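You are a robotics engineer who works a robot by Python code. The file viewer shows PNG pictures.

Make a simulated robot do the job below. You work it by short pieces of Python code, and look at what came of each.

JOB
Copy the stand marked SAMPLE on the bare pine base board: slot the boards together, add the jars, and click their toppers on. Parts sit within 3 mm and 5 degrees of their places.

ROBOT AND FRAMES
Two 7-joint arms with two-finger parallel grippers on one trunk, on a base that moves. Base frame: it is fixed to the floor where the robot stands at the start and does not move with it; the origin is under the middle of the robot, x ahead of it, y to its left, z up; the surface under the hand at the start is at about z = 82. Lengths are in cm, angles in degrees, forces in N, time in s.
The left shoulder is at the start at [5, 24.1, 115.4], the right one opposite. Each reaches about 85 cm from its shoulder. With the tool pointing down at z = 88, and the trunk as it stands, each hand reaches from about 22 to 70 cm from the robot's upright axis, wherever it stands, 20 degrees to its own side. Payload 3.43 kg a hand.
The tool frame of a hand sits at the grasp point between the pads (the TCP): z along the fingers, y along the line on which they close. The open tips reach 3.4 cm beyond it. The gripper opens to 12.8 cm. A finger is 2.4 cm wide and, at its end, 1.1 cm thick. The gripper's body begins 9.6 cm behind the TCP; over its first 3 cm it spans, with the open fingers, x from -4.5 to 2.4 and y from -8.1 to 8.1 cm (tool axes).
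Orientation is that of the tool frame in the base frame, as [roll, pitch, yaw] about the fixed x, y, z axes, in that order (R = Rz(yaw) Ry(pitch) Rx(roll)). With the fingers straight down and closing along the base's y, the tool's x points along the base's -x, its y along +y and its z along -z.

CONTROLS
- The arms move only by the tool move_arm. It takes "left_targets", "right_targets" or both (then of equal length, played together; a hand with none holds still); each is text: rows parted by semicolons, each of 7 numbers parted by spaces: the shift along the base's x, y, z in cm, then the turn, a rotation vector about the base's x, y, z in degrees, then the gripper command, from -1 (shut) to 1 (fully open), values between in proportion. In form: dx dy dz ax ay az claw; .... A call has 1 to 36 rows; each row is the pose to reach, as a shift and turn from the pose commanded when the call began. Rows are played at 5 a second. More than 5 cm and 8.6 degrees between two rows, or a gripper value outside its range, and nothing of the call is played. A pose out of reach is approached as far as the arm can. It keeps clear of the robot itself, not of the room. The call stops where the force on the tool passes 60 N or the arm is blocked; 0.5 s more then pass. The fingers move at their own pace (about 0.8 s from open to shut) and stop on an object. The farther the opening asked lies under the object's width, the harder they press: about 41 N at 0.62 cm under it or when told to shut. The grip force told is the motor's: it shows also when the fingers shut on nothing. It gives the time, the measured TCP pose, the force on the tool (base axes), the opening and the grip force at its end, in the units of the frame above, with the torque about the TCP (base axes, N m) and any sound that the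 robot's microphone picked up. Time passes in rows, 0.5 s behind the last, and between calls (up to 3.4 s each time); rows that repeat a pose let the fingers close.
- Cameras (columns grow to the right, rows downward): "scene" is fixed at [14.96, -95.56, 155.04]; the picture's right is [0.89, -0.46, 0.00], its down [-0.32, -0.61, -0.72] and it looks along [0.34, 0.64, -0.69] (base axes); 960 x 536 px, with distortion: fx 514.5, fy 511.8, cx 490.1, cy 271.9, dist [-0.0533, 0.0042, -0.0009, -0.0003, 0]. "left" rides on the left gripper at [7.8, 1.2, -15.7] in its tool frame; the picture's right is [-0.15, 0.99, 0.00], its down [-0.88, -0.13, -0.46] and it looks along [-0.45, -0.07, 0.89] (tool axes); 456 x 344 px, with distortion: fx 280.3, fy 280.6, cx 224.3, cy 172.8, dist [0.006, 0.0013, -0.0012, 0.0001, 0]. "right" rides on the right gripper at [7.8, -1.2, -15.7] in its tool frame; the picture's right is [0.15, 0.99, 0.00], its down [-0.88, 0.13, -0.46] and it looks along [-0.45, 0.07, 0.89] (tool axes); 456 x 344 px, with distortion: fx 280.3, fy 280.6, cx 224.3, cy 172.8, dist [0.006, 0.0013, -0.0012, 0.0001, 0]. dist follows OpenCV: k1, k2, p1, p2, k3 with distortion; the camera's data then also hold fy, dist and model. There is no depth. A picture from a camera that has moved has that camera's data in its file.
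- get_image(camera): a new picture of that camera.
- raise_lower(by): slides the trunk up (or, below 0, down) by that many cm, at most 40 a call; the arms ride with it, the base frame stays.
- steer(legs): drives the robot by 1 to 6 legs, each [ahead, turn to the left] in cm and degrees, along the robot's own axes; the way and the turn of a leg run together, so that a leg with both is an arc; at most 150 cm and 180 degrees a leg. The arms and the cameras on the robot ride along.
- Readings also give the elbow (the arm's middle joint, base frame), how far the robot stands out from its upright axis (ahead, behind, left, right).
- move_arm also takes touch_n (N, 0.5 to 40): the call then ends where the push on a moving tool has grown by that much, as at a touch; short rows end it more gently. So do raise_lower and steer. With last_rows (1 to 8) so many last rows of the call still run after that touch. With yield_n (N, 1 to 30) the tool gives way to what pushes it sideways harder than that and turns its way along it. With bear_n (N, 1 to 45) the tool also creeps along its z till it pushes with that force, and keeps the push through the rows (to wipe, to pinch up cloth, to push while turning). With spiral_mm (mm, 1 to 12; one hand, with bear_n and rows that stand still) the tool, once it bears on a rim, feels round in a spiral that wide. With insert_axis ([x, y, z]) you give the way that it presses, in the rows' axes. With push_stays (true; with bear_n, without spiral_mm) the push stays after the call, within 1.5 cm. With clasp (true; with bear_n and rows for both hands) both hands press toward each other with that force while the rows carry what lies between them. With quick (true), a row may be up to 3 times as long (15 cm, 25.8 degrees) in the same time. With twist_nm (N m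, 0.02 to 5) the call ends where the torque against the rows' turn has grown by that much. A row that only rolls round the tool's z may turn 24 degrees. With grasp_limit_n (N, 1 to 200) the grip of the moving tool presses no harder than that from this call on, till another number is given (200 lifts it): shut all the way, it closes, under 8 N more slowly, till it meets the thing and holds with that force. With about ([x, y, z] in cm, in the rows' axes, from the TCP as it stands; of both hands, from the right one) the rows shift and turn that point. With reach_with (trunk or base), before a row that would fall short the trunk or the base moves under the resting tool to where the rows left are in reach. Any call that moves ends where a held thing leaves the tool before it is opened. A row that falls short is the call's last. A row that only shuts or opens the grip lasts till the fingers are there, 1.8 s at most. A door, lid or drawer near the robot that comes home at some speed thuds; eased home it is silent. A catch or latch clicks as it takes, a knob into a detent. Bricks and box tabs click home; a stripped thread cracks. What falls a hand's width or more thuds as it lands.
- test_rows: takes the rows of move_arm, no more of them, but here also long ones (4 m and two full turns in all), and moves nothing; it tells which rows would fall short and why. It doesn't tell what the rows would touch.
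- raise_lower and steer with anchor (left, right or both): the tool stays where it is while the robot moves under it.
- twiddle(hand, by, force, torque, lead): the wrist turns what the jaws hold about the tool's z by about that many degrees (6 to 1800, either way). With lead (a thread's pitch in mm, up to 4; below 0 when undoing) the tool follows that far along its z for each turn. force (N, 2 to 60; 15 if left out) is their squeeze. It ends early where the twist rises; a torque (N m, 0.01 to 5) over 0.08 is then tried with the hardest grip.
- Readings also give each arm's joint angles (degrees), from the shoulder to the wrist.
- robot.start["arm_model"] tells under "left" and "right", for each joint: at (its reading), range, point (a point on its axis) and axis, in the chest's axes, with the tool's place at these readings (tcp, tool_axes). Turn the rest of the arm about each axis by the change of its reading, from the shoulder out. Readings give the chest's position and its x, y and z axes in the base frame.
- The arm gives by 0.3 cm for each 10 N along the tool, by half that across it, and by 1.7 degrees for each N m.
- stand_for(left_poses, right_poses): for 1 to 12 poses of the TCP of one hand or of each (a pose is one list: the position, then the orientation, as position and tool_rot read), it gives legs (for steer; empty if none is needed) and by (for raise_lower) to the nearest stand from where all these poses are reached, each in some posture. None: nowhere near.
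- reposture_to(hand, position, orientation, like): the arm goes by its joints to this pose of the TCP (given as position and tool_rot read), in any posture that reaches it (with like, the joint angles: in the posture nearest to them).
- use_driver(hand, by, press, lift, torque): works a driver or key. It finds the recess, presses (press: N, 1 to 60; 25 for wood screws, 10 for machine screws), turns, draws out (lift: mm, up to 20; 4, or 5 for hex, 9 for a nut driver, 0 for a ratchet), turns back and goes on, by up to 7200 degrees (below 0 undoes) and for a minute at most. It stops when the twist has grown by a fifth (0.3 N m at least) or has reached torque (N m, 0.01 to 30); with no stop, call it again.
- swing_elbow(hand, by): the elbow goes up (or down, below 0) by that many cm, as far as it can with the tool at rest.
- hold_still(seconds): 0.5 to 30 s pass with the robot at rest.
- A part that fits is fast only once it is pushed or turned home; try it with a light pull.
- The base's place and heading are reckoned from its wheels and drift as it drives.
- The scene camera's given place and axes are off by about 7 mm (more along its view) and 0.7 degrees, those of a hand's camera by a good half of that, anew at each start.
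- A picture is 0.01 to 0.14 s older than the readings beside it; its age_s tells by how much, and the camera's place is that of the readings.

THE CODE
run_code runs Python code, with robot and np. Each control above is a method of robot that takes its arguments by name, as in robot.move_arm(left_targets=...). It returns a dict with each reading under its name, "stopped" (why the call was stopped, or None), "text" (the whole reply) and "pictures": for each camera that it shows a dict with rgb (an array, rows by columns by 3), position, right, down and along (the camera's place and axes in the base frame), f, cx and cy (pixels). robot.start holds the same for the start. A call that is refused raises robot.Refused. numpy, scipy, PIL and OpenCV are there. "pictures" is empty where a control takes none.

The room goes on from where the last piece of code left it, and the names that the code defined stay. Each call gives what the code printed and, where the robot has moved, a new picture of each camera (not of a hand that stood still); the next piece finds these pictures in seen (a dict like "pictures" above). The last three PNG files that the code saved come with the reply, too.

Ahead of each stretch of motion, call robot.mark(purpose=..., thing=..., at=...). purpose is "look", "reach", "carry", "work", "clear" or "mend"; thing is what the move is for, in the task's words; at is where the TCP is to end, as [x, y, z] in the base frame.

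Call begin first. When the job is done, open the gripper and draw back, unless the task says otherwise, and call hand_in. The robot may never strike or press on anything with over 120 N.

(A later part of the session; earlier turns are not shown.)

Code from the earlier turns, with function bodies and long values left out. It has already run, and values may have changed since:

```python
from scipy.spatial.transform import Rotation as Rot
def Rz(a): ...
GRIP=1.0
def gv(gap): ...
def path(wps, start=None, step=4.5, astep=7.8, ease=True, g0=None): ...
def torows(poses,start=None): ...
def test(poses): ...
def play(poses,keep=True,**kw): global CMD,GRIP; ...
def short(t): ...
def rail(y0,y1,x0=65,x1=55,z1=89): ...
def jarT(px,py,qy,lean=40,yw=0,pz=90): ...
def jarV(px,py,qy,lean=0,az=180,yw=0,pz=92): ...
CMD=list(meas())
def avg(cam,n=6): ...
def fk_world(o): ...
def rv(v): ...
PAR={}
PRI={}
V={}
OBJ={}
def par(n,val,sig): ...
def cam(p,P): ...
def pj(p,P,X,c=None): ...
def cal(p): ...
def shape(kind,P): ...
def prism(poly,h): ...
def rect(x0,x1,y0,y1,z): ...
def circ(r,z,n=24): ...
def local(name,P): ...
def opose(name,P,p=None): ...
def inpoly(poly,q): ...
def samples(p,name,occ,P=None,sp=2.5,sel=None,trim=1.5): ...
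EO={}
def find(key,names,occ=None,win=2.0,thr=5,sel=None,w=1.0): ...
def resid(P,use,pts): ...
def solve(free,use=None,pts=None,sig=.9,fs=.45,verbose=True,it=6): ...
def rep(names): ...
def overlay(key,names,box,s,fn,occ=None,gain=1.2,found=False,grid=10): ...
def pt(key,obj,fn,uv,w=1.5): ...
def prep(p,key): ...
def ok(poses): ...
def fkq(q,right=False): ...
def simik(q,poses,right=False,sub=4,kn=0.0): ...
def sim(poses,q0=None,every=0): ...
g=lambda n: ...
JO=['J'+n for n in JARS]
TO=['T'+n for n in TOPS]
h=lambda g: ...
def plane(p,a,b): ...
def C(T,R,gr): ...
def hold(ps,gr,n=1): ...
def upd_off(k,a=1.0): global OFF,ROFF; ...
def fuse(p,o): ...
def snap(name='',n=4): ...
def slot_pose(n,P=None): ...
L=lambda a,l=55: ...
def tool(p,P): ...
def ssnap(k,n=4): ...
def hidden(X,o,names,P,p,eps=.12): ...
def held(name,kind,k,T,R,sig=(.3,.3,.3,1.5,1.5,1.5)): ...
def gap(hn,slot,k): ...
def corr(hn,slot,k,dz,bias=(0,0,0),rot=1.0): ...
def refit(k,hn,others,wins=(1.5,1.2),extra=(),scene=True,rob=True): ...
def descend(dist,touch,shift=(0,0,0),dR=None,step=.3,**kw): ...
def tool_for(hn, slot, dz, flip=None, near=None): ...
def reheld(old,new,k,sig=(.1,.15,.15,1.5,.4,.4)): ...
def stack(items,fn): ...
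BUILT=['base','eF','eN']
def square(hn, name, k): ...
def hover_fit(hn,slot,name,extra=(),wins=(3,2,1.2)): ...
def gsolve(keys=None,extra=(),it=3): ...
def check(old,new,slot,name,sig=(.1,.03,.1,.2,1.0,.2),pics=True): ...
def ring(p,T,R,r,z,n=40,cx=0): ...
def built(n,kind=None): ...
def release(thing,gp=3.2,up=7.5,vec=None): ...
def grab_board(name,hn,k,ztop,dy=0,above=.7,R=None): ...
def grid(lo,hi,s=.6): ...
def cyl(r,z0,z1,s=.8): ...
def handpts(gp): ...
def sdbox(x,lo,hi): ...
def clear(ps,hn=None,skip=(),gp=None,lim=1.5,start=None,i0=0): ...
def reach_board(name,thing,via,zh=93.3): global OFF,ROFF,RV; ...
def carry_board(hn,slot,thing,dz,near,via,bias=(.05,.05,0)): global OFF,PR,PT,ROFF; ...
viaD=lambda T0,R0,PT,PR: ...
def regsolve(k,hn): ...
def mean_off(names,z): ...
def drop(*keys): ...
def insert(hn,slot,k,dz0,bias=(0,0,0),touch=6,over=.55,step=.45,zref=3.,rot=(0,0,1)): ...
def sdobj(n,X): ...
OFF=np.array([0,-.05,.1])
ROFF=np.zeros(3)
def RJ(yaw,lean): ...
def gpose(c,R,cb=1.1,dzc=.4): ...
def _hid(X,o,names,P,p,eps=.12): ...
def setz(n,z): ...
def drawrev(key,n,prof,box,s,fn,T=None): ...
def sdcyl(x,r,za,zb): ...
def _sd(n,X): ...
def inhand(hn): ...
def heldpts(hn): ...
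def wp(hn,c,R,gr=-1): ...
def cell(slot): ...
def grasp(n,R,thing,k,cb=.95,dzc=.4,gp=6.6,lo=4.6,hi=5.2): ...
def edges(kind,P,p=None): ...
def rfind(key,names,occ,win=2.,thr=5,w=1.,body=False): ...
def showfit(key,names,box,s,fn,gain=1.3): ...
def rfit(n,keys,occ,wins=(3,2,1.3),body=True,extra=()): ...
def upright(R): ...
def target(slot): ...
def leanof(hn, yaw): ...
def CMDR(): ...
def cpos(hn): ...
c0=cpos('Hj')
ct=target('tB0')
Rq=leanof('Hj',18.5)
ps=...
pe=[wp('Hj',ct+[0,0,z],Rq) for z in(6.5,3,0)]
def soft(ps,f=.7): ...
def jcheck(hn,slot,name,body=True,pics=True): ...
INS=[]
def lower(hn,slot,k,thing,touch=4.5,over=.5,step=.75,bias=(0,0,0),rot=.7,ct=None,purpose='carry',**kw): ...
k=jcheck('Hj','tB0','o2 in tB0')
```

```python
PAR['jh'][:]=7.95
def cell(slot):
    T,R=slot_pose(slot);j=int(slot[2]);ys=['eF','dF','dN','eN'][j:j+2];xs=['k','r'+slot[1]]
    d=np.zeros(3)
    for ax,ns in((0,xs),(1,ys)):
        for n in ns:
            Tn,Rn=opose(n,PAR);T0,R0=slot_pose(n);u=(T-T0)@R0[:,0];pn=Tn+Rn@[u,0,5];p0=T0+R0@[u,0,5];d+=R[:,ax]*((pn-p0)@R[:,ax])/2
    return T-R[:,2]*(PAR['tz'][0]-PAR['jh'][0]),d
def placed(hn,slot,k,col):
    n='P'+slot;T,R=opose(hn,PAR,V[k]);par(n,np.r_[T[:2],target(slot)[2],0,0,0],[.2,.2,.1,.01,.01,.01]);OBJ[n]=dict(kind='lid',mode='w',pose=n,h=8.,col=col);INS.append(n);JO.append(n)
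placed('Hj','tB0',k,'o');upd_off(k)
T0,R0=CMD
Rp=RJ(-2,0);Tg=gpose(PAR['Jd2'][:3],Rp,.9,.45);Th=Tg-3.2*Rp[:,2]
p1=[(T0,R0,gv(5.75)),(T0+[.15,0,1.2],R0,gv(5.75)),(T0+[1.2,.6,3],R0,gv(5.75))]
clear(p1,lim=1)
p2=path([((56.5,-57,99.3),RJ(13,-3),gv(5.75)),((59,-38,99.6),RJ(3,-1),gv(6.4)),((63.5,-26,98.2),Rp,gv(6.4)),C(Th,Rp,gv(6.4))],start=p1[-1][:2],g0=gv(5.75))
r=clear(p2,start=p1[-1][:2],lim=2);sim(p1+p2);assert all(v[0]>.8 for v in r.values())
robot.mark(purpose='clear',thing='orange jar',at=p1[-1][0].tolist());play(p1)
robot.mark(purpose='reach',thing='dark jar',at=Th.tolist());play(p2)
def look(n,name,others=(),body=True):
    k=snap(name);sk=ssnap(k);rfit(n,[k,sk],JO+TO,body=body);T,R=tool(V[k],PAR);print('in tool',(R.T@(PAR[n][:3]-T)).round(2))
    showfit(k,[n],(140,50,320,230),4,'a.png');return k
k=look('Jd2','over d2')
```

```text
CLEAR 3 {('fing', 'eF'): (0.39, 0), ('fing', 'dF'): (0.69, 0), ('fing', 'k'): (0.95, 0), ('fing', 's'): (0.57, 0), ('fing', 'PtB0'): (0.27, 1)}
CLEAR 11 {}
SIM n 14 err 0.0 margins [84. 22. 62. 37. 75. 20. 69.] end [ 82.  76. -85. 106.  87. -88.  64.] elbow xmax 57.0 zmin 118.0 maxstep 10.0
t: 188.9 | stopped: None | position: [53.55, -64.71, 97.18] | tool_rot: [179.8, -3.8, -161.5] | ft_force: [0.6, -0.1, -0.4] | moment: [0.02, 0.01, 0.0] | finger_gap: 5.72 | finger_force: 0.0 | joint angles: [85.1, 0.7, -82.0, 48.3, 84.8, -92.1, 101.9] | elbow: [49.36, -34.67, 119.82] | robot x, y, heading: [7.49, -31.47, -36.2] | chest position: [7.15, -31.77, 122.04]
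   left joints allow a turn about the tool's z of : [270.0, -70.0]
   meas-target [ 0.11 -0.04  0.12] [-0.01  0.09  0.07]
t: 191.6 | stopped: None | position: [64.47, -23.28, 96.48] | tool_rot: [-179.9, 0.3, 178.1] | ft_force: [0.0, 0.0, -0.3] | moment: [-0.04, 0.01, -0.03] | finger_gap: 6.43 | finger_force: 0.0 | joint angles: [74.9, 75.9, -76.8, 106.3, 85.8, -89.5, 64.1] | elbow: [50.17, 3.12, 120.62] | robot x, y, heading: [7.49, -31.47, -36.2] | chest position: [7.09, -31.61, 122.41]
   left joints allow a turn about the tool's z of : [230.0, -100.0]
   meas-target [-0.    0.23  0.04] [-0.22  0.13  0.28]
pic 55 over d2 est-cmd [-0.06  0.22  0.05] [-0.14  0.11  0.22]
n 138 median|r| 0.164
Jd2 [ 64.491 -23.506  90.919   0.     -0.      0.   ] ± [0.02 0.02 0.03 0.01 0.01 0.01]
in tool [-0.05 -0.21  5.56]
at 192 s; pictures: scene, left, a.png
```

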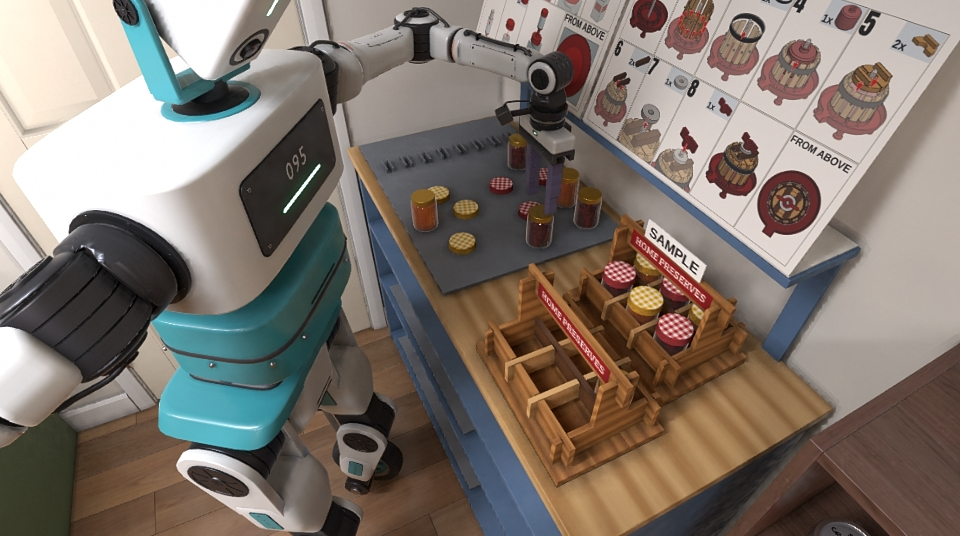

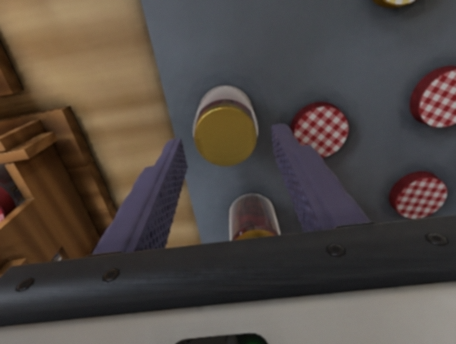

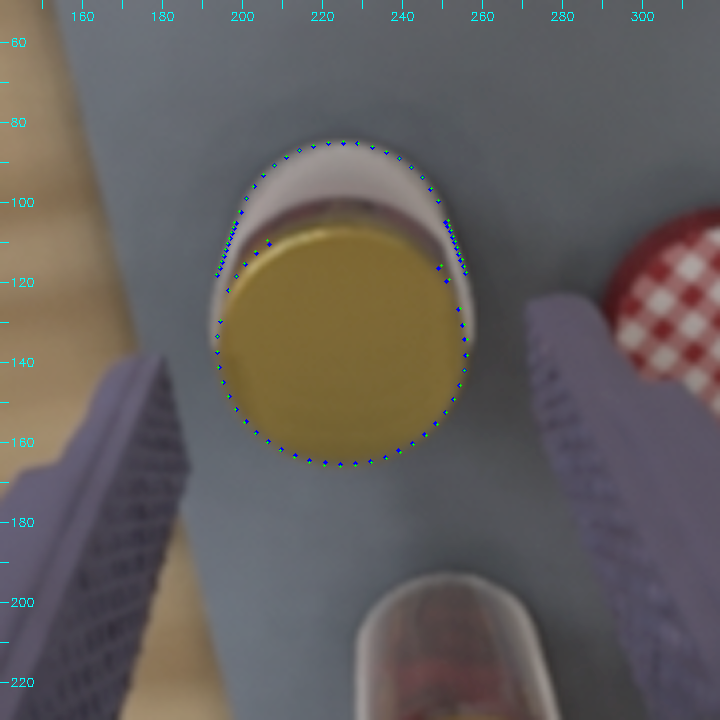

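```python
def jgrasp(n,R,thing,k,cb=.9,dzc=.45,gp=5.9,a=.55,hn='Hj',lim=7,keys=None):
    global OFF,ROFF
    T,R_=tool(V[k],PAR);OFF=a*(T-CMD[0]);ROFF=a*Rot.from_matrix(R_@CMD[1].T).as_rotvec(degrees=True)
    Tg=gpose(PAR[n][:3],R,cb,dzc);ps=path([C(Tg,R,gv(gp))],step=2.);ps=[(p[0],p[1],GRIP if i<len(ps)-1 else gv(gp)) for i,p in enumerate(ps)];ps+=hold(ps[-1],-1)
    r=clear(ps[:-1],lim=.6);assert all(v[0]>.1 for v in r.values())
    robot.mark(purpose='reach',thing=thing,at=Tg.tolist());o=play(ps,grasp_limit_n=lim)
    k=snap(n+' closed');sk=ssnap(k);lid=OBJ[n]['kind']=='lid'
    for u in [u for u in EO if u[1]==hn]: EO.pop(u)
    held(hn,OBJ[n]['kind'],k,*opose(n,PAR),sig=(.4,.2,.3,5,5,.01) if lid else (.3,.2,.1,1,1,.01));OBJ[hn].update(h=8.0 if lid else 1.5,col=n[1])
    (JO if lid else TO).remove(n)
    rfit(hn,[k,sk],[hn]+JO+TO,wins=(4,3,2,1.3) if lid else (2.5,2,1.3))
    T,R=opose(hn,PAR,V[k]);print('now at',T.round(2),'tilt',np.degrees(R[:2,2]).round(2),'in tool',inhand(hn)[0].round(2))
    showfit(k,[hn],(150,70,310,230),5,'a.png');return k
k=jgrasp('Jd2',Rp,'dark jar',k)
```

```text
CLEAR 3 {('fing', 'Jd2'): (0.3, 2)}
t: 193.6 | stopped: None | position: [64.4, -23.63, 93.25] | tool_rot: [179.9, 0.2, 178.0] | ft_force: [-0.4, 0.5, 0.2] | moment: [-0.04, 0.03, 0.02] | finger_gap: 5.01 | finger_force: 7.5 | joint angles: [71.5, 74.8, -78.4, 105.3, 83.4, -85.2, 64.4] | elbow: [50.38, 2.83, 119.55] | robot x, y, heading: [7.49, -31.47, -36.2] | chest position: [7.1, -31.6, 122.41]
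   left joints allow a turn about the tool's z of : [230.0, -100.0]
   meas-target [-0.12 -0.   -0.07] [ 0.02 -0.14  0.12]
pic 56 Jd2 closed est-cmd [-0.11  0.03 -0.03] [ 0.05 -0.15  0.12]
n 133 median|r| 0.17
Hj [-0.036 -0.09  -0.027  0.203 -0.185  0.   ] ± [0.05 0.03 0.07 0.38 0.45 0.01]
now at [ 64.46 -23.6   90.89] tilt [-0.18 -0.2 ] in tool [-0.04 -0.    2.41]
at 194 s; pictures: scene, left, a.png
```

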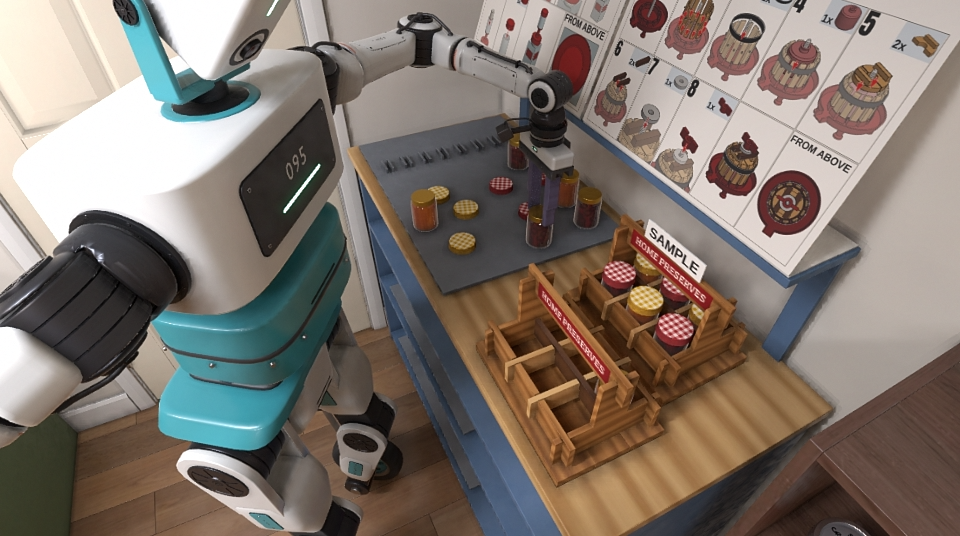

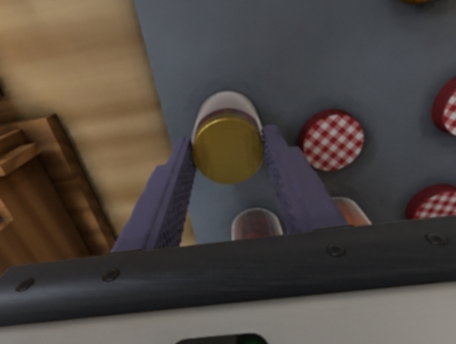

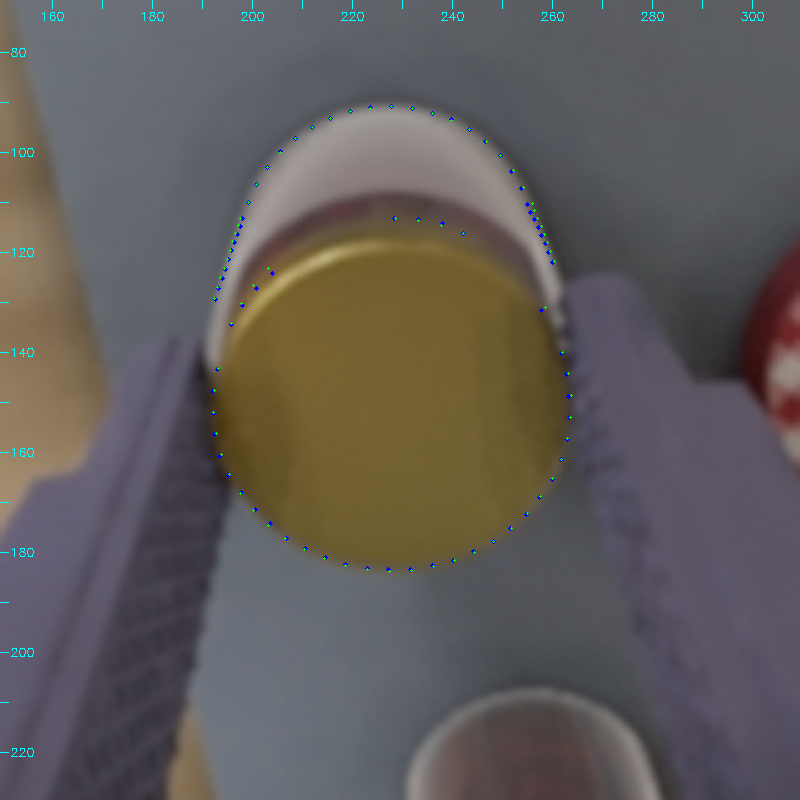

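```python
OFF=np.array([.03,.08,.08]);ROFF=np.zeros(3)
c0=opose('Hj',PAR,V[k])[0];ct=target('tB1');Rq=leanof('Hj',-1.5)
ps=path([(CMD[0]+[-.3,-.5,3],CMD[1],-1),wp('Hj',(58.3,-35.5,99.0),Rq),wp('Hj',(56.4,-47,99.1),Rq),wp('Hj',(55.0,-53.5,99.0),Rq),wp('Hj',ct+[.45,.05,6.8],Rq)],step=4.2)
sim(ps);r=clear(ps,'Hj',i0=1);assert all(v[0]>.5 for v in r.values())
robot.mark(purpose='carry',thing='dark jar',at=ps[-1][0].tolist());o=play(soft(ps),grasp_limit_n=25)
k=jcheck('Hj','tB1','d2 over tB1')
```

```text
SIM n 11 err 0.0 margins [81. 38. 63. 33. 75. 16. 78.] end [ 89.  15. -84.  75.  87. -95.  94.] elbow xmax 57.0 zmin 120.0 maxstep 7.0
CLEAR 11 {('held', 'sample'): (0.77, 5), ('held', 'rB'): (0.46, 10), ('held', 'eN'): (1.12, 8), ('held', 'dN'): (0.51, 10), ('held', 'k'): (0.8, 10), ('held', 's'): (0.72, 10), ('held', 'dF'): (0.52, 10)}
Traceback (most recent call last):
  File "code104", line 5, in <module>
    sim(ps);r=clear(ps,'Hj',i0=1);assert all(v[0]>.5 for v in r.values())
                                         ~~~^^^^^^^^^^^^^^^^^^^^^^^^^^^^^
AssertionError
at 194 s; pictures: none, as the robot has not moved
```

```python
ps=path([(CMD[0]+[-.8,-.5,3],CMD[1],-1),wp('Hj',(57.4,-35,99.2),Rq),wp('Hj',(56.3,-47,99.3),Rq),wp('Hj',(55.0,-53.5,99.1),Rq),wp('Hj',ct+[.45,.05,7.0],Rq)],step=4.2)
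sim(ps);r=clear(ps,'Hj',i0=1);assert all(v[0]>.5 for v in r.values())
robot.mark(purpose='carry',thing='dark jar',at=ps[-1][0].tolist());o=play(soft(ps),grasp_limit_n=25)
k=jcheck('Hj','tB1','d2 over tB1')
```

```text
SIM n 11 err 0.0 margins [81. 38. 63. 31. 75. 16. 78.] end [ 89.  15. -84.  75.  87. -95.  94.] elbow xmax 57.0 zmin 120.0 maxstep 8.0
CLEAR 11 {('held', 'sample'): (1.42, 5), ('held', 'rB'): (0.66, 10), ('held', 'eN'): (1.29, 8), ('held', 'dN'): (0.69, 10), ('held', 's'): (0.72, 10), ('held', 'dF'): (0.7, 10), ('held', 'k'): (0.92, 10)}
t: 196.5 | stopped: None | position: [52.93, -58.03, 100.93] | tool_rot: [-179.9, 0.2, 178.6] | ft_force: [0.4, -0.5, -2.2] | moment: [0.01, 0.01, 0.02] | finger_gap: 5.02 | finger_force: 23.5 | joint angles: [87.1, 15.2, -81.3, 75.3, 85.0, -96.8, 94.3] | elbow: [53.57, -27.79, 121.01] | robot x, y, heading: [7.49, -31.47, -36.2] | chest position: [7.11, -31.62, 122.39]
   left joints allow a turn about the tool's z of : [260.0, -80.0]
   meas-target [ 0.11 -0.05 -0.14] [-0.03 -0.17  0.1 ]
pic 57 d2 over tB1 est-cmd [-0.02  0.03 -0.13] [-0.02 -0.17  0.12]
n 2171 median|r| 0.179
p57 [ 0.021 -0.1   -0.049 -0.042  0.064 -0.026] ± [0.   0.01 0.01 0.05 0.04 0.02]
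Hj [-0.067 -0.087  0.086  1.166  0.122 -0.   ] ± [0.04 0.02 0.06 0.54 0.66 0.01]
top-target [ 0.39 -0.1   6.85] bottom-target [0.36 0.02] tilt [ 0.21 -0.9 ] in tool [-0.01  0.    2.29]
at 196 s; pictures: scene, left, a.png, b.png
```

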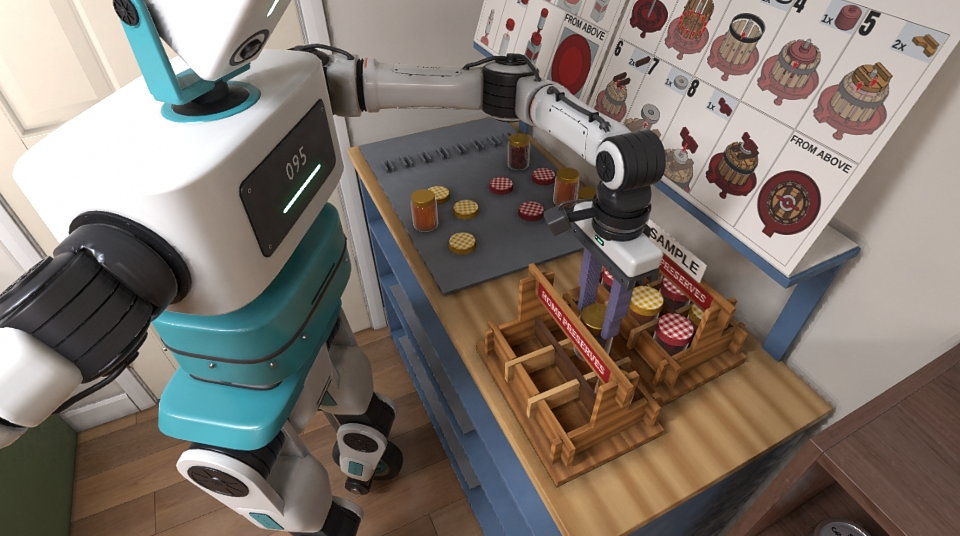

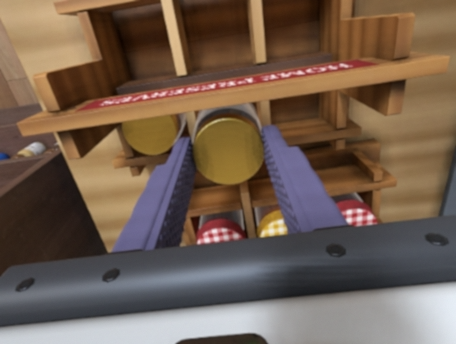

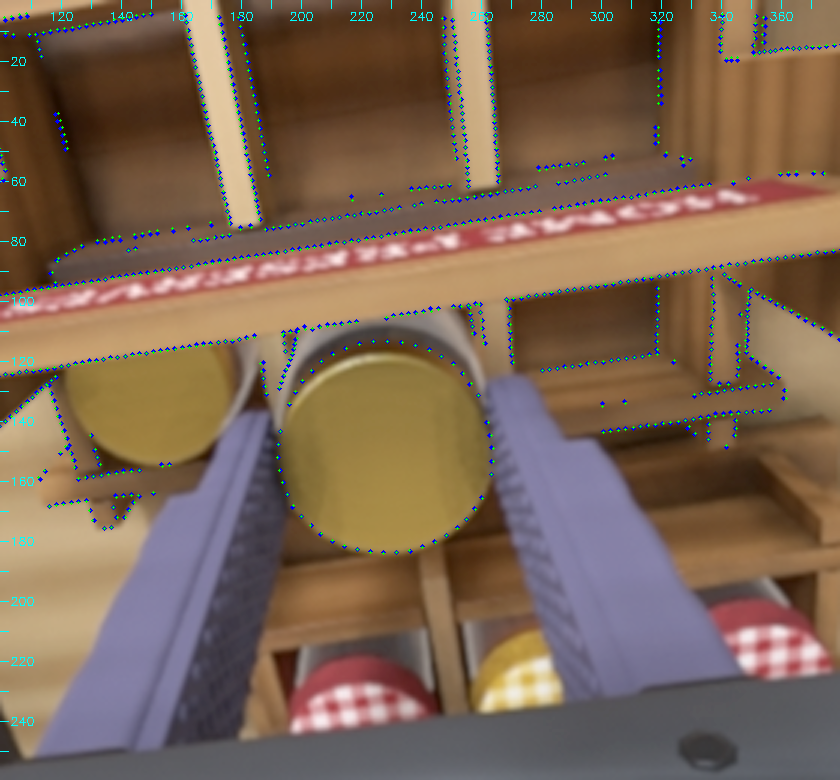

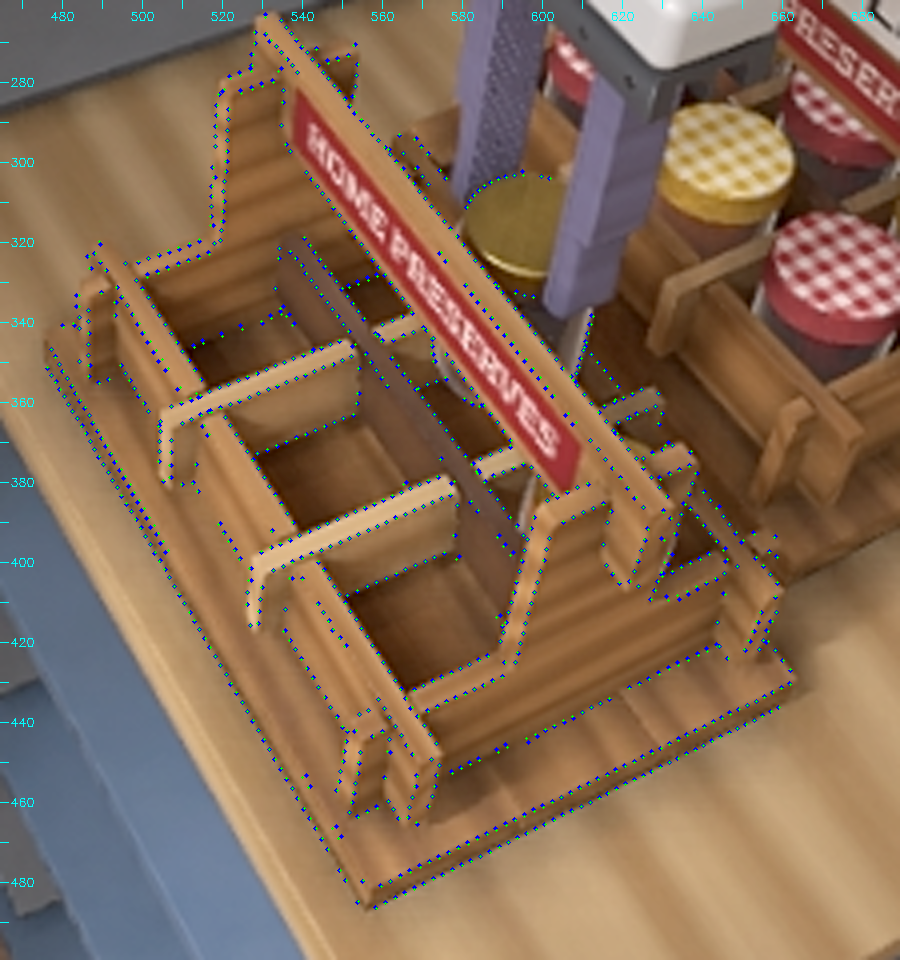

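```python
o=lower('Hj','tB1',k,'dark jar',rot=.2,bias=(.04,0,0),touch=4)
PRI['Hj']=(np.array([-.04,-.09,0,.3,-.1,0]),np.array([.06,.03,.05,.4,.4,.01]))
k=jcheck('Hj','tB1','d2 in tB1',pics=False)
```

```text
t: 200.6 | stopped: stopped in row 12 (left hand): the force on the tool changed by as much as was asked; the commanded pose now lies on the row's line, as far along as the tool got | position: [52.46, -57.89, 94.1] | tool_rot: [-180.0, 0.2, 178.6] | ft_force: [0.1, -0.3, -3.3] | moment: [-0.02, -0.03, 0.01] | finger_gap: 5.02 | finger_force: 24.1 | joint angles: [81.3, 15.6, -85.2, 75.8, 81.0, -90.2, 94.6] | elbow: [53.59, -27.8, 117.86] | robot x, y, heading: [7.49, -31.47, -36.2] | chest position: [7.26, -31.65, 122.2]
   left joints allow a turn about the tool's z of : [260.0, -80.0]
   stopped in row 12 (left hand) : the force on the tool changed by as much as was asked; the commanded pose now lies on the row's line, as far along as the tool got
   meas-target [-0.02  0.03  0.18] [ 0.25 -0.13  0.1 ]
   sank 6.83 of 6.85
pic 58 d2 in tB1 est-cmd [ 0.03  0.06 -0.02] [-0.05 -0.03  0.01]
n 2321 median|r| 0.165
p58 [-0.064 -0.025  0.045 -0.018  0.054 -0.004] ± [0.   0.01 0.01 0.04 0.03 0.02]
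Hj [-0.027 -0.093  0.005  0.265 -0.093 -0.   ] ± [0.03 0.02 0.04 0.35 0.37 0.01]
top-target [0.04 0.09 0.  ] bottom-target [0.05 0.1 ] tilt [-0.06 -0.06] in tool [-0.05 -0.    2.37]
at 201 s; pictures: scene, left
```

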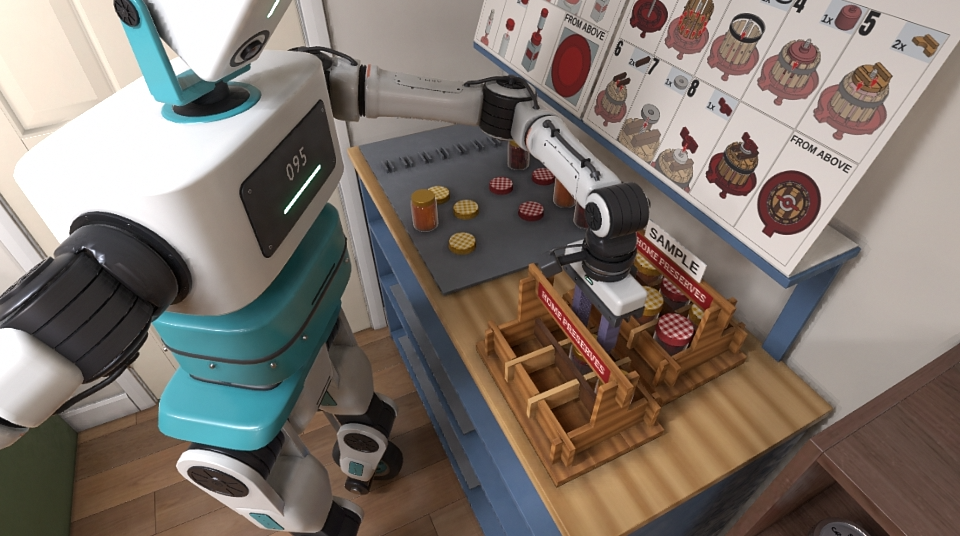

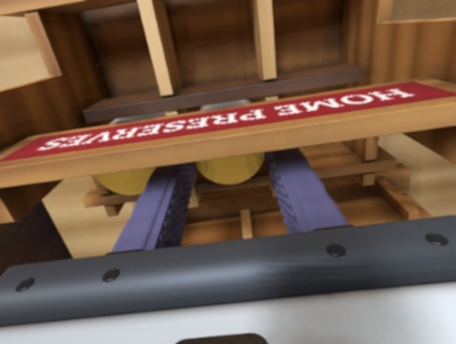

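```python
placed('Hj','tB1',k,'d');upd_off(k)
def gpose(c,R,low=1.05,s=1.2):
    u=R[:,0]*(-1 if R[2,0]>0 else 1);h=np.r_[u[:2],0];h/=np.linalg.norm(h)
    return np.array(c,float)-[0,0,low]+s*h-3.4*R[:,2]-1.2*u
T0,R0=CMD
p1=[(T0,R0,gv(5.75)),(T0+[.15,0,1.2],R0,gv(5.75)),(T0+[1.2,.6,3],R0,gv(5.75))]
for yaw,ln in((10,-10),(10,-14),(20,-14),(0,-14),(10,-18)):
    Rp=RJ(yaw,ln);Tg=gpose(PAR['Jo1'][:3],Rp,1.05,1.0);Th=Tg-3.2*Rp[:,2]
    p2=path([((56.5,-50,99),RJ(0,-3),gv(5.75)),((56,-30,99.3),RJ(yaw*.5,ln*.6),gv(6.4)),((50.5,-12,98),Rp,gv(6.4)),C(Th,Rp,gv(6.4))],start=p1[-1][:2],g0=gv(5.75))
    p3=path([(Tg,Rp,-1),(Tg+[1.5,-1,3],Rp,-1),((56,-22,100),RJ(-5,ln),-1)],start=p2[-1][:2])
    print(yaw,ln);sim(p1+p2+p3);print(test(p1+p2+p3)[:200])
```

```text
10 -10
SIM n 24 err 0.0 margins [85. 25. 54.  7. 64. 18. 77.] end [ 82.  81. -80. 117.  99. -97.  67.] elbow xmax 56.0 zmin 118.0 maxstep 9.0
TEST 24 every row is in reach
every row is in reach
10 -14
SIM n 23 err 0.0 margins [85. 27. 55. 11. 61. 17. 77.] end [ 81.  80. -80. 113. 102. -98.  66.] elbow xmax 56.0 zmin 118.0 maxstep 9.0
TEST 23 every row is in reach
every row is in reach
20 -14
SIM n 24 err 0.0 margins [85. 25. 54. 11. 60. 17. 77.] end [ 81.  80. -79. 113. 102. -98.  66.] elbow xmax 56.0 zmin 118.0 maxstep 9.0
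TEST 24 every row is in reach
every row is in reach
0 -14
SIM n 23 err 0.0 margins [85. 30. 55. 10. 61. 17. 77.] end [ 82.  80. -80. 113. 102. -98.  66.] elbow xmax 56.0 zmin 118.0 maxstep 9.0
TEST 23 every row is in reach
every row is in reach
10 -18
SIM n 23 err 0.0 margins [85. 30. 55. 15. 58. 15. 77.] end [  81.   78.  -79.  110.  105. -100.   64.] elbow xmax 56.0 zmin 118.0 maxstep 9.0
TEST 23 every row is in reach
every row is in reach
at 201 s; pictures: scene
```

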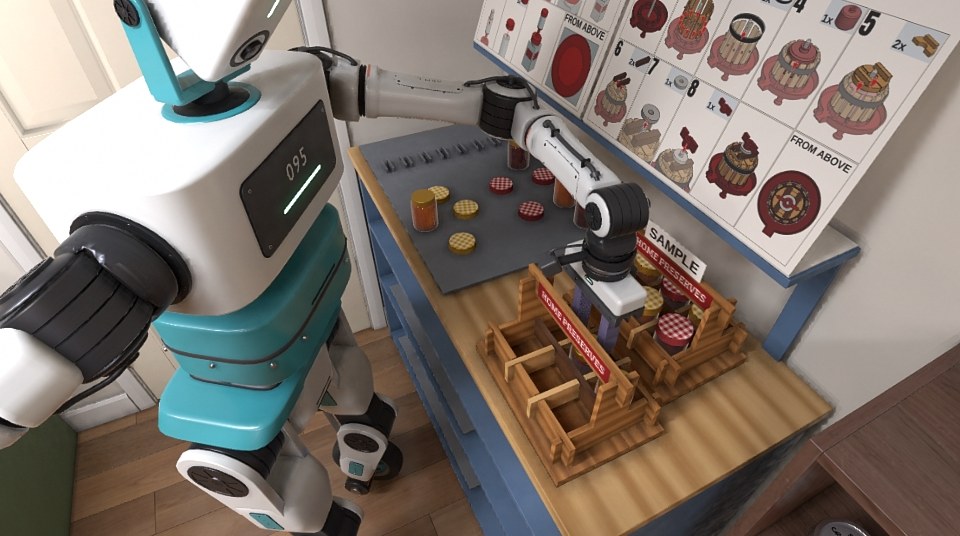

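```python
Rp=RJ(4,-13);Tg=gpose(PAR['Jo1'][:3],Rp,1.05,1.0);Th=Tg-3.2*Rp[:,2]
clear(p1,lim=1)
OFF=np.zeros(3);ROFF=np.zeros(3)
p2=path([((56.3,-50,99),RJ(0,-3),gv(5.75)),((55.5,-30,99.3),RJ(2,-9),gv(6.4)),((49.5,-12,98),Rp,gv(6.4)),C(Th,Rp,gv(6.4))],start=p1[-1][:2],g0=gv(5.75))
r=clear(p2,start=p1[-1][:2],lim=2);sim(p1+p2);assert all(v[0]>.8 for v in r.values()) and ok(p1+p2)
robot.mark(purpose='clear',thing='dark jar',at=p1[-1][0].tolist());play(p1)
robot.mark(purpose='reach',thing='orange jar',at=Th.tolist());play(p2)
k=look('Jo1','over o1')
```

```text
CLEAR 3 {('fing', 'dF'): (0.78, 0), ('fing', 'dN'): (0.79, 0), ('fing', 'PtB0'): (0.68, 0), ('fing', 'PtB1'): (0.31, 0)}
CLEAR 13 {}
SIM n 16 err 0.0 margins [85. 28. 59. 10. 63. 20. 77.] end [ 78. 119. -88. 134.  99. -87.  54.] elbow xmax 56.0 zmin 118.0 maxstep 9.0
TEST 16 every row is in reach
t: 202.1 | stopped: None | position: [53.53, -57.27, 96.82] | tool_rot: [-179.9, 0.2, 178.6] | ft_force: [-0.1, 0.0, 0.3] | moment: [0.0, -0.01, -0.01] | finger_gap: 5.7 | finger_force: 0.0 | joint angles: [83.5, 17.0, -83.3, 76.1, 82.6, -93.0, 93.3] | elbow: [53.73, -27.04, 118.98] | robot x, y, heading: [7.49, -31.47, -36.2] | chest position: [7.25, -31.64, 122.2]
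   left joints allow a turn about the tool's z of : [260.0, -80.0]
   meas-target [-0.13  0.02 -0.28] [-0.1  0.  -0. ]
t: 205.1 | stopped: None | position: [46.12, -7.0, 96.65] | tool_rot: [-179.4, -12.9, -175.9] | ft_force: [0.7, -0.4, 0.8] | moment: [0.02, 0.0, -0.02] | finger_gap: 6.4 | finger_force: 0.0 | joint angles: [74.0, 119.5, -86.6, 134.1, 99.2, -84.0, 53.5] | elbow: [31.69, 15.16, 126.22] | robot x, y, heading: [7.49, -31.47, -36.2] | chest position: [7.14, -31.71, 122.55]
   left joints allow a turn about the tool's z of : [220.0, -120.0]
   meas-target [-0.1  -0.06  0.07] [-0.58 -0.14  0.23]
pic 59 over o1 est-cmd [-0.12 -0.12  0.03] [-0.53 -0.14  0.21]
n 83 median|r| 0.117
Jo1 [44.787 -7.123 90.937  0.    -0.    -0.   ] ± [0.02 0.02 0.03 0.01 0.01 0.01]
in tool [0.02 0.09 5.83]
at 205 s; pictures: scene, left, a.png
```

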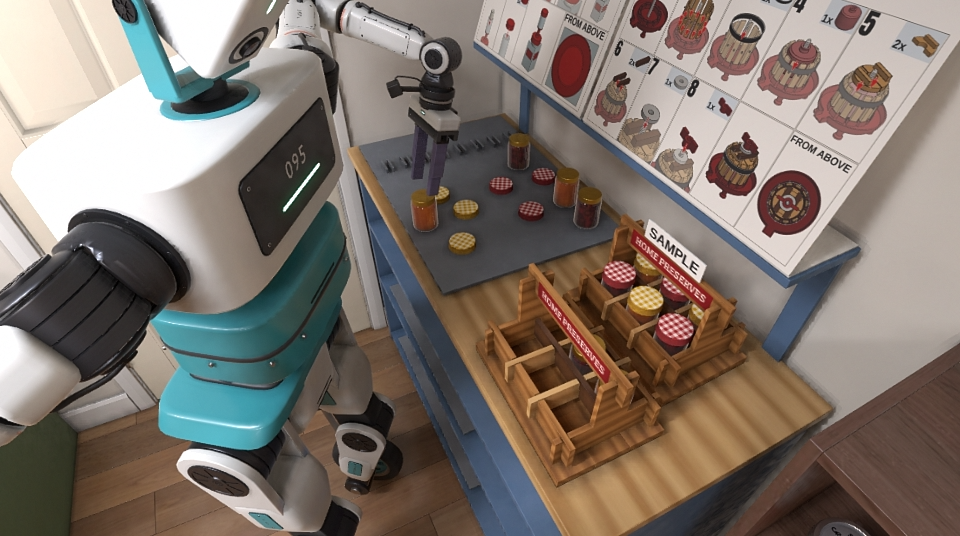

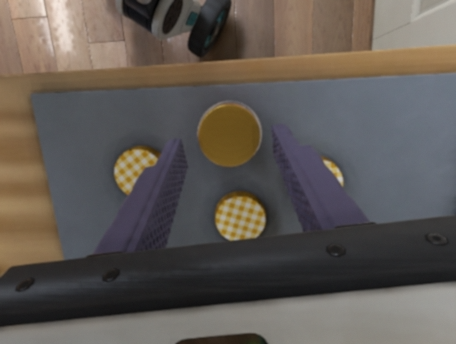

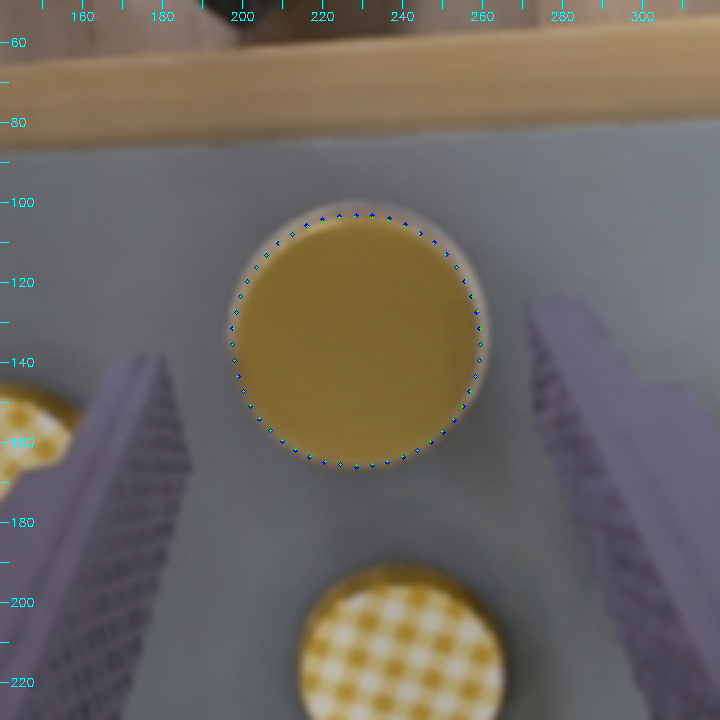

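```python
def jgrasp(n,R,thing,k,low=1.05,s=1.2,gp=5.9,a=.55,hn='Hj',lim=7):
    global OFF,ROFF
    T,R_=tool(V[k],PAR);OFF=a*(T-CMD[0]);ROFF=a*Rot.from_matrix(R_@CMD[1].T).as_rotvec(degrees=True)
    Tg=gpose(PAR[n][:3],R,low,s);ps=path([C(Tg,R,gv(gp))],step=2.);ps=[(p[0],p[1],GRIP if i<len(ps)-1 else gv(gp)) for i,p in enumerate(ps)];ps+=hold(ps[-1],-1)
    r=clear(ps[:-1],lim=.6);assert all(v[0]>.05 for v in r.values())
    robot.mark(purpose='reach',thing=thing,at=Tg.tolist());o=play(ps,grasp_limit_n=lim)
    k=snap(n+' closed');sk=ssnap(k);lid=OBJ[n]['kind']=='lid'
    for u in [u for u in EO if u[1]==hn]: EO.pop(u)
    held(hn,OBJ[n]['kind'],k,*opose(n,PAR),sig=(.4,.2,.1,3,3,.01) if lid else (.3,.2,.05,1,1,.01));OBJ[hn].update(h=8.0 if lid else 1.5,col=n[1])
    (JO if lid else TO).remove(n)
    rfit(hn,[k,sk],[hn]+JO+TO,wins=(4,3,2,1.3) if lid else (2.5,2,1.3))
    T,R=opose(hn,PAR,V[k]);print('now at',T.round(2),'tilt',np.degrees(R[:2,2]).round(2),'in tool',inhand(hn)[0].round(2))
    PRI[hn]=(PAR[hn].copy(),np.array([.08,.08,.06,.6,.6,.01]))
    showfit(k,[hn],(150,70,310,230),5,'a.png');return k
k=jgrasp('Jo1',Rp,'orange jar',k,s=1.0,a=.7)
```

```text
CLEAR 3 {('fing', 'Jo1'): (0.31, 2)}
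t: 207.4 | stopped: None | position: [45.39, -7.15, 93.32] | tool_rot: [179.7, -13.3, -176.1] | ft_force: [0.1, 0.8, 0.1] | moment: [-0.02, 0.0, -0.02] | finger_gap: 5.09 | finger_force: 6.6 | joint angles: [71.0, 117.3, -91.9, 134.2, 94.2, -78.1, 54.8] | elbow: [32.56, 14.39, 126.85] | robot x, y, heading: [7.49, -31.47, -36.2] | chest position: [7.14, -31.68, 122.54]
   left joints allow a turn about the tool's z of : [220.0, -110.0]
   meas-target [-0.08 -0.15 -0.13] [-0.1   0.22 -0.02]
pic 60 Jo1 closed est-cmd [-0.08 -0.17 -0.12] [-0.1   0.19 -0.09]
n 85 median|r| 0.11
Hj [-0.105 -0.085  0.009  1.058 -1.032 -0.   ] ± [0.02 0.03 0.06 1.93 0.88 0.01]
now at [44.68 -7.21 90.95] tilt [-1.03 -1.06] in tool [ 0.14 -0.01  2.48]
at 207 s; pictures: scene, left, a.png
```

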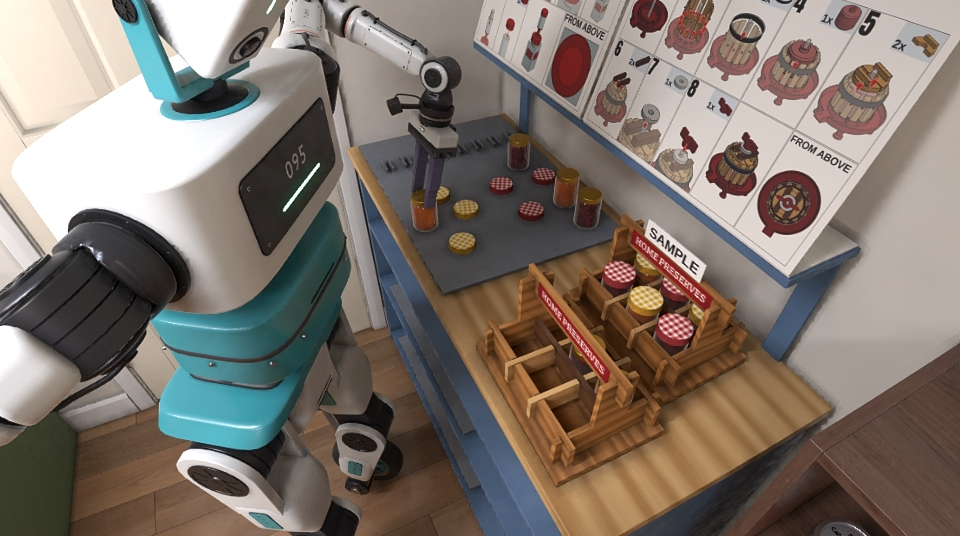

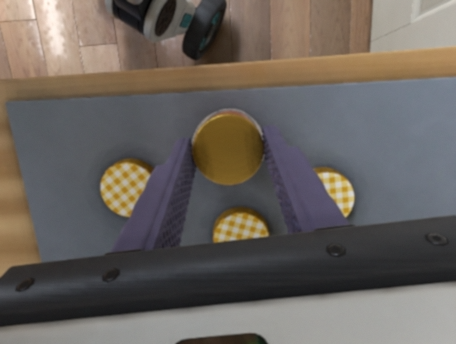

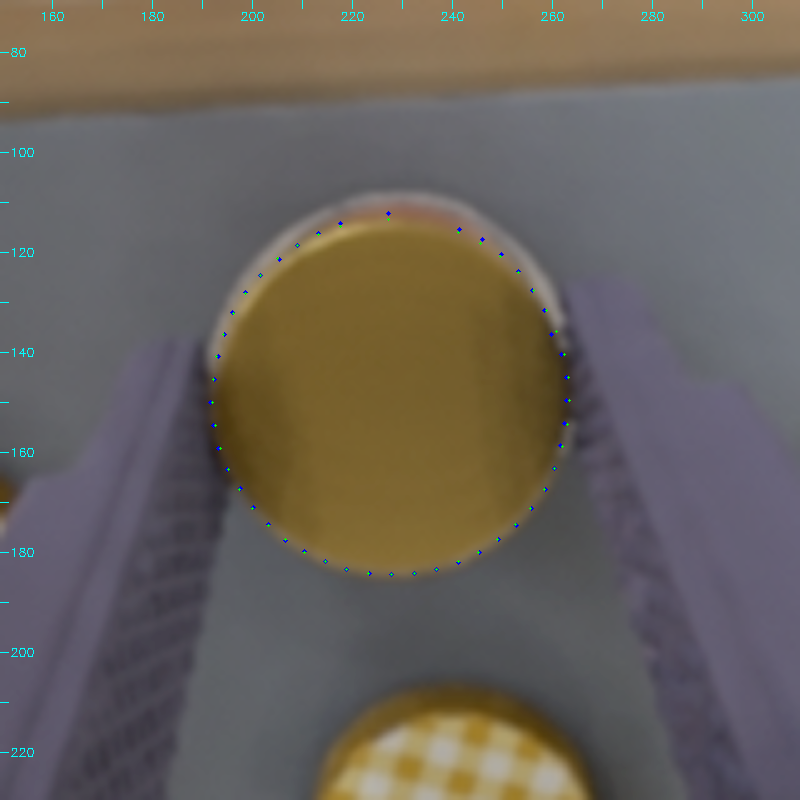

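```python
OFF=np.array([.0,.0,-.05]);ROFF=np.zeros(3)
PAR['Hj'][3:5]=[.6,-.75];PRI['Hj']=(PAR['Hj'].copy(),np.array([.08,.08,.06,1.2,1.2,.01]))
ct=target('tB2');Rq=leanof('Hj',-23)
ps=path([(CMD[0]+[1,-.7,3],CMD[1],-1),wp('Hj',(54,-22,98.5),leanof('Hj',-5)),wp('Hj',(56.5,-38,99.3),leanof('Hj',-17)),wp('Hj',(56.4,-47.5,99.3),Rq),wp('Hj',(55.3,-50.6,99.1),Rq),wp('Hj',ct+[.45,-.35,7.0],Rq)],step=4.2)
sim(ps);r=clear(ps,'Hj',i0=1)
pe=[wp('Hj',ct+[0,0,z],Rq) for z in(6.5,3,0)];clear(pe,'Hj',start=pe[0][:2],lim=1);clear(pe[-1:],gp=5.8,start=pe[-1][:2],lim=1)
assert all(v[0]>.5 for v in r.values()) and ok(ps)
robot.mark(purpose='carry',thing='orange jar',at=ps[-1][0].tolist());o=play(soft(ps),grasp_limit_n=25)
k=jcheck('Hj','tB2','o1 over tB2')
```

```text
SIM n 14 err 0.0 margins [ 81.  29.  59.  10.  60.  12. 103.] end [  89.   24.  -85.   75.  101. -100.   65.] elbow xmax 57.0 zmin 121.0 maxstep 9.0
CLEAR 14 {('held', 'rB'): (0.78, 13), ('held', 'eN'): (0.9, 13), ('held', 'dN'): (0.76, 13), ('held', 's'): (0.78, 13), ('held', 'PtB1'): (1.2, 13), ('fing', 'eN'): (1.2, 13), ('fing', 's'): (1.14, 13), ('held', 'k'): (1.05, 13)}
CLEAR 3 {('fing', 'eN'): (0.65, 0), ('fing', 's'): (0.68, 0), ('held', 'eN'): (0.35, 2), ('held', 'rB'): (0.3, 2), ('held', 'dN'): (0.35, 1), ('held', 'k'): (0.26, 2), ('held', 's'): (0.32, 0), ('fing', 'PtB1'): (0.67, 2), ('held', 'base'): (-0.13, 2), ('fing', 'dN'): (0.69, 2), ('held', 'table'): (0.87, 2)}
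CLEAR 1 {('fing', 'eN'): (0.68, 0), ('fing', 'rB'): (0.99, 0), ('fing', 'dN'): (0.69, 0), ('fing', 'PtB1'): (0.44, 0)}
TEST 14 every row is in reach
t: 210.8 | stopped: None | position: [53.97, -51.35, 101.14] | tool_rot: [-179.3, -14.1, 157.1] | ft_force: [-0.2, 0.6, -2.5] | moment: [0.0, -0.04, 0.0] | finger_gap: 5.05 | finger_force: 22.9 | joint angles: [84.3, 23.5, -77.3, 74.5, 95.3, -104.2, 65.9] | elbow: [55.0, -24.03, 119.8] | robot x, y, heading: [7.49, -31.47, -36.2] | chest position: [7.23, -31.71, 122.28]
   left joints allow a turn about the tool's z of : [230.0, -110.0]
   meas-target [ 0.2  -0.08 -0.03] [-0.37  0.21  0.27]
pic 61 o1 over tB2 est-cmd [ 0.13 -0.06 -0.04] [-0.28  0.17  0.3 ]
n 2221 median|r| 0.187
p61 [ 0.059 -0.074 -0.035  0.034  0.283 -0.058] ± [0.   0.01 0.02 0.04 0.03 0.02]
Hj [-0.076 -0.077  0.015  1.225  0.58  -0.   ] ± [0.02 0.02 0.05 0.93 0.61 0.01]
top-target [ 0.65 -0.51  6.99] bottom-target [ 0.46 -0.38] tilt [ 1.36 -0.9 ] in tool [ 0.11 -0.01  2.47]
at 211 s; pictures: scene, left, a.png, b.png
```

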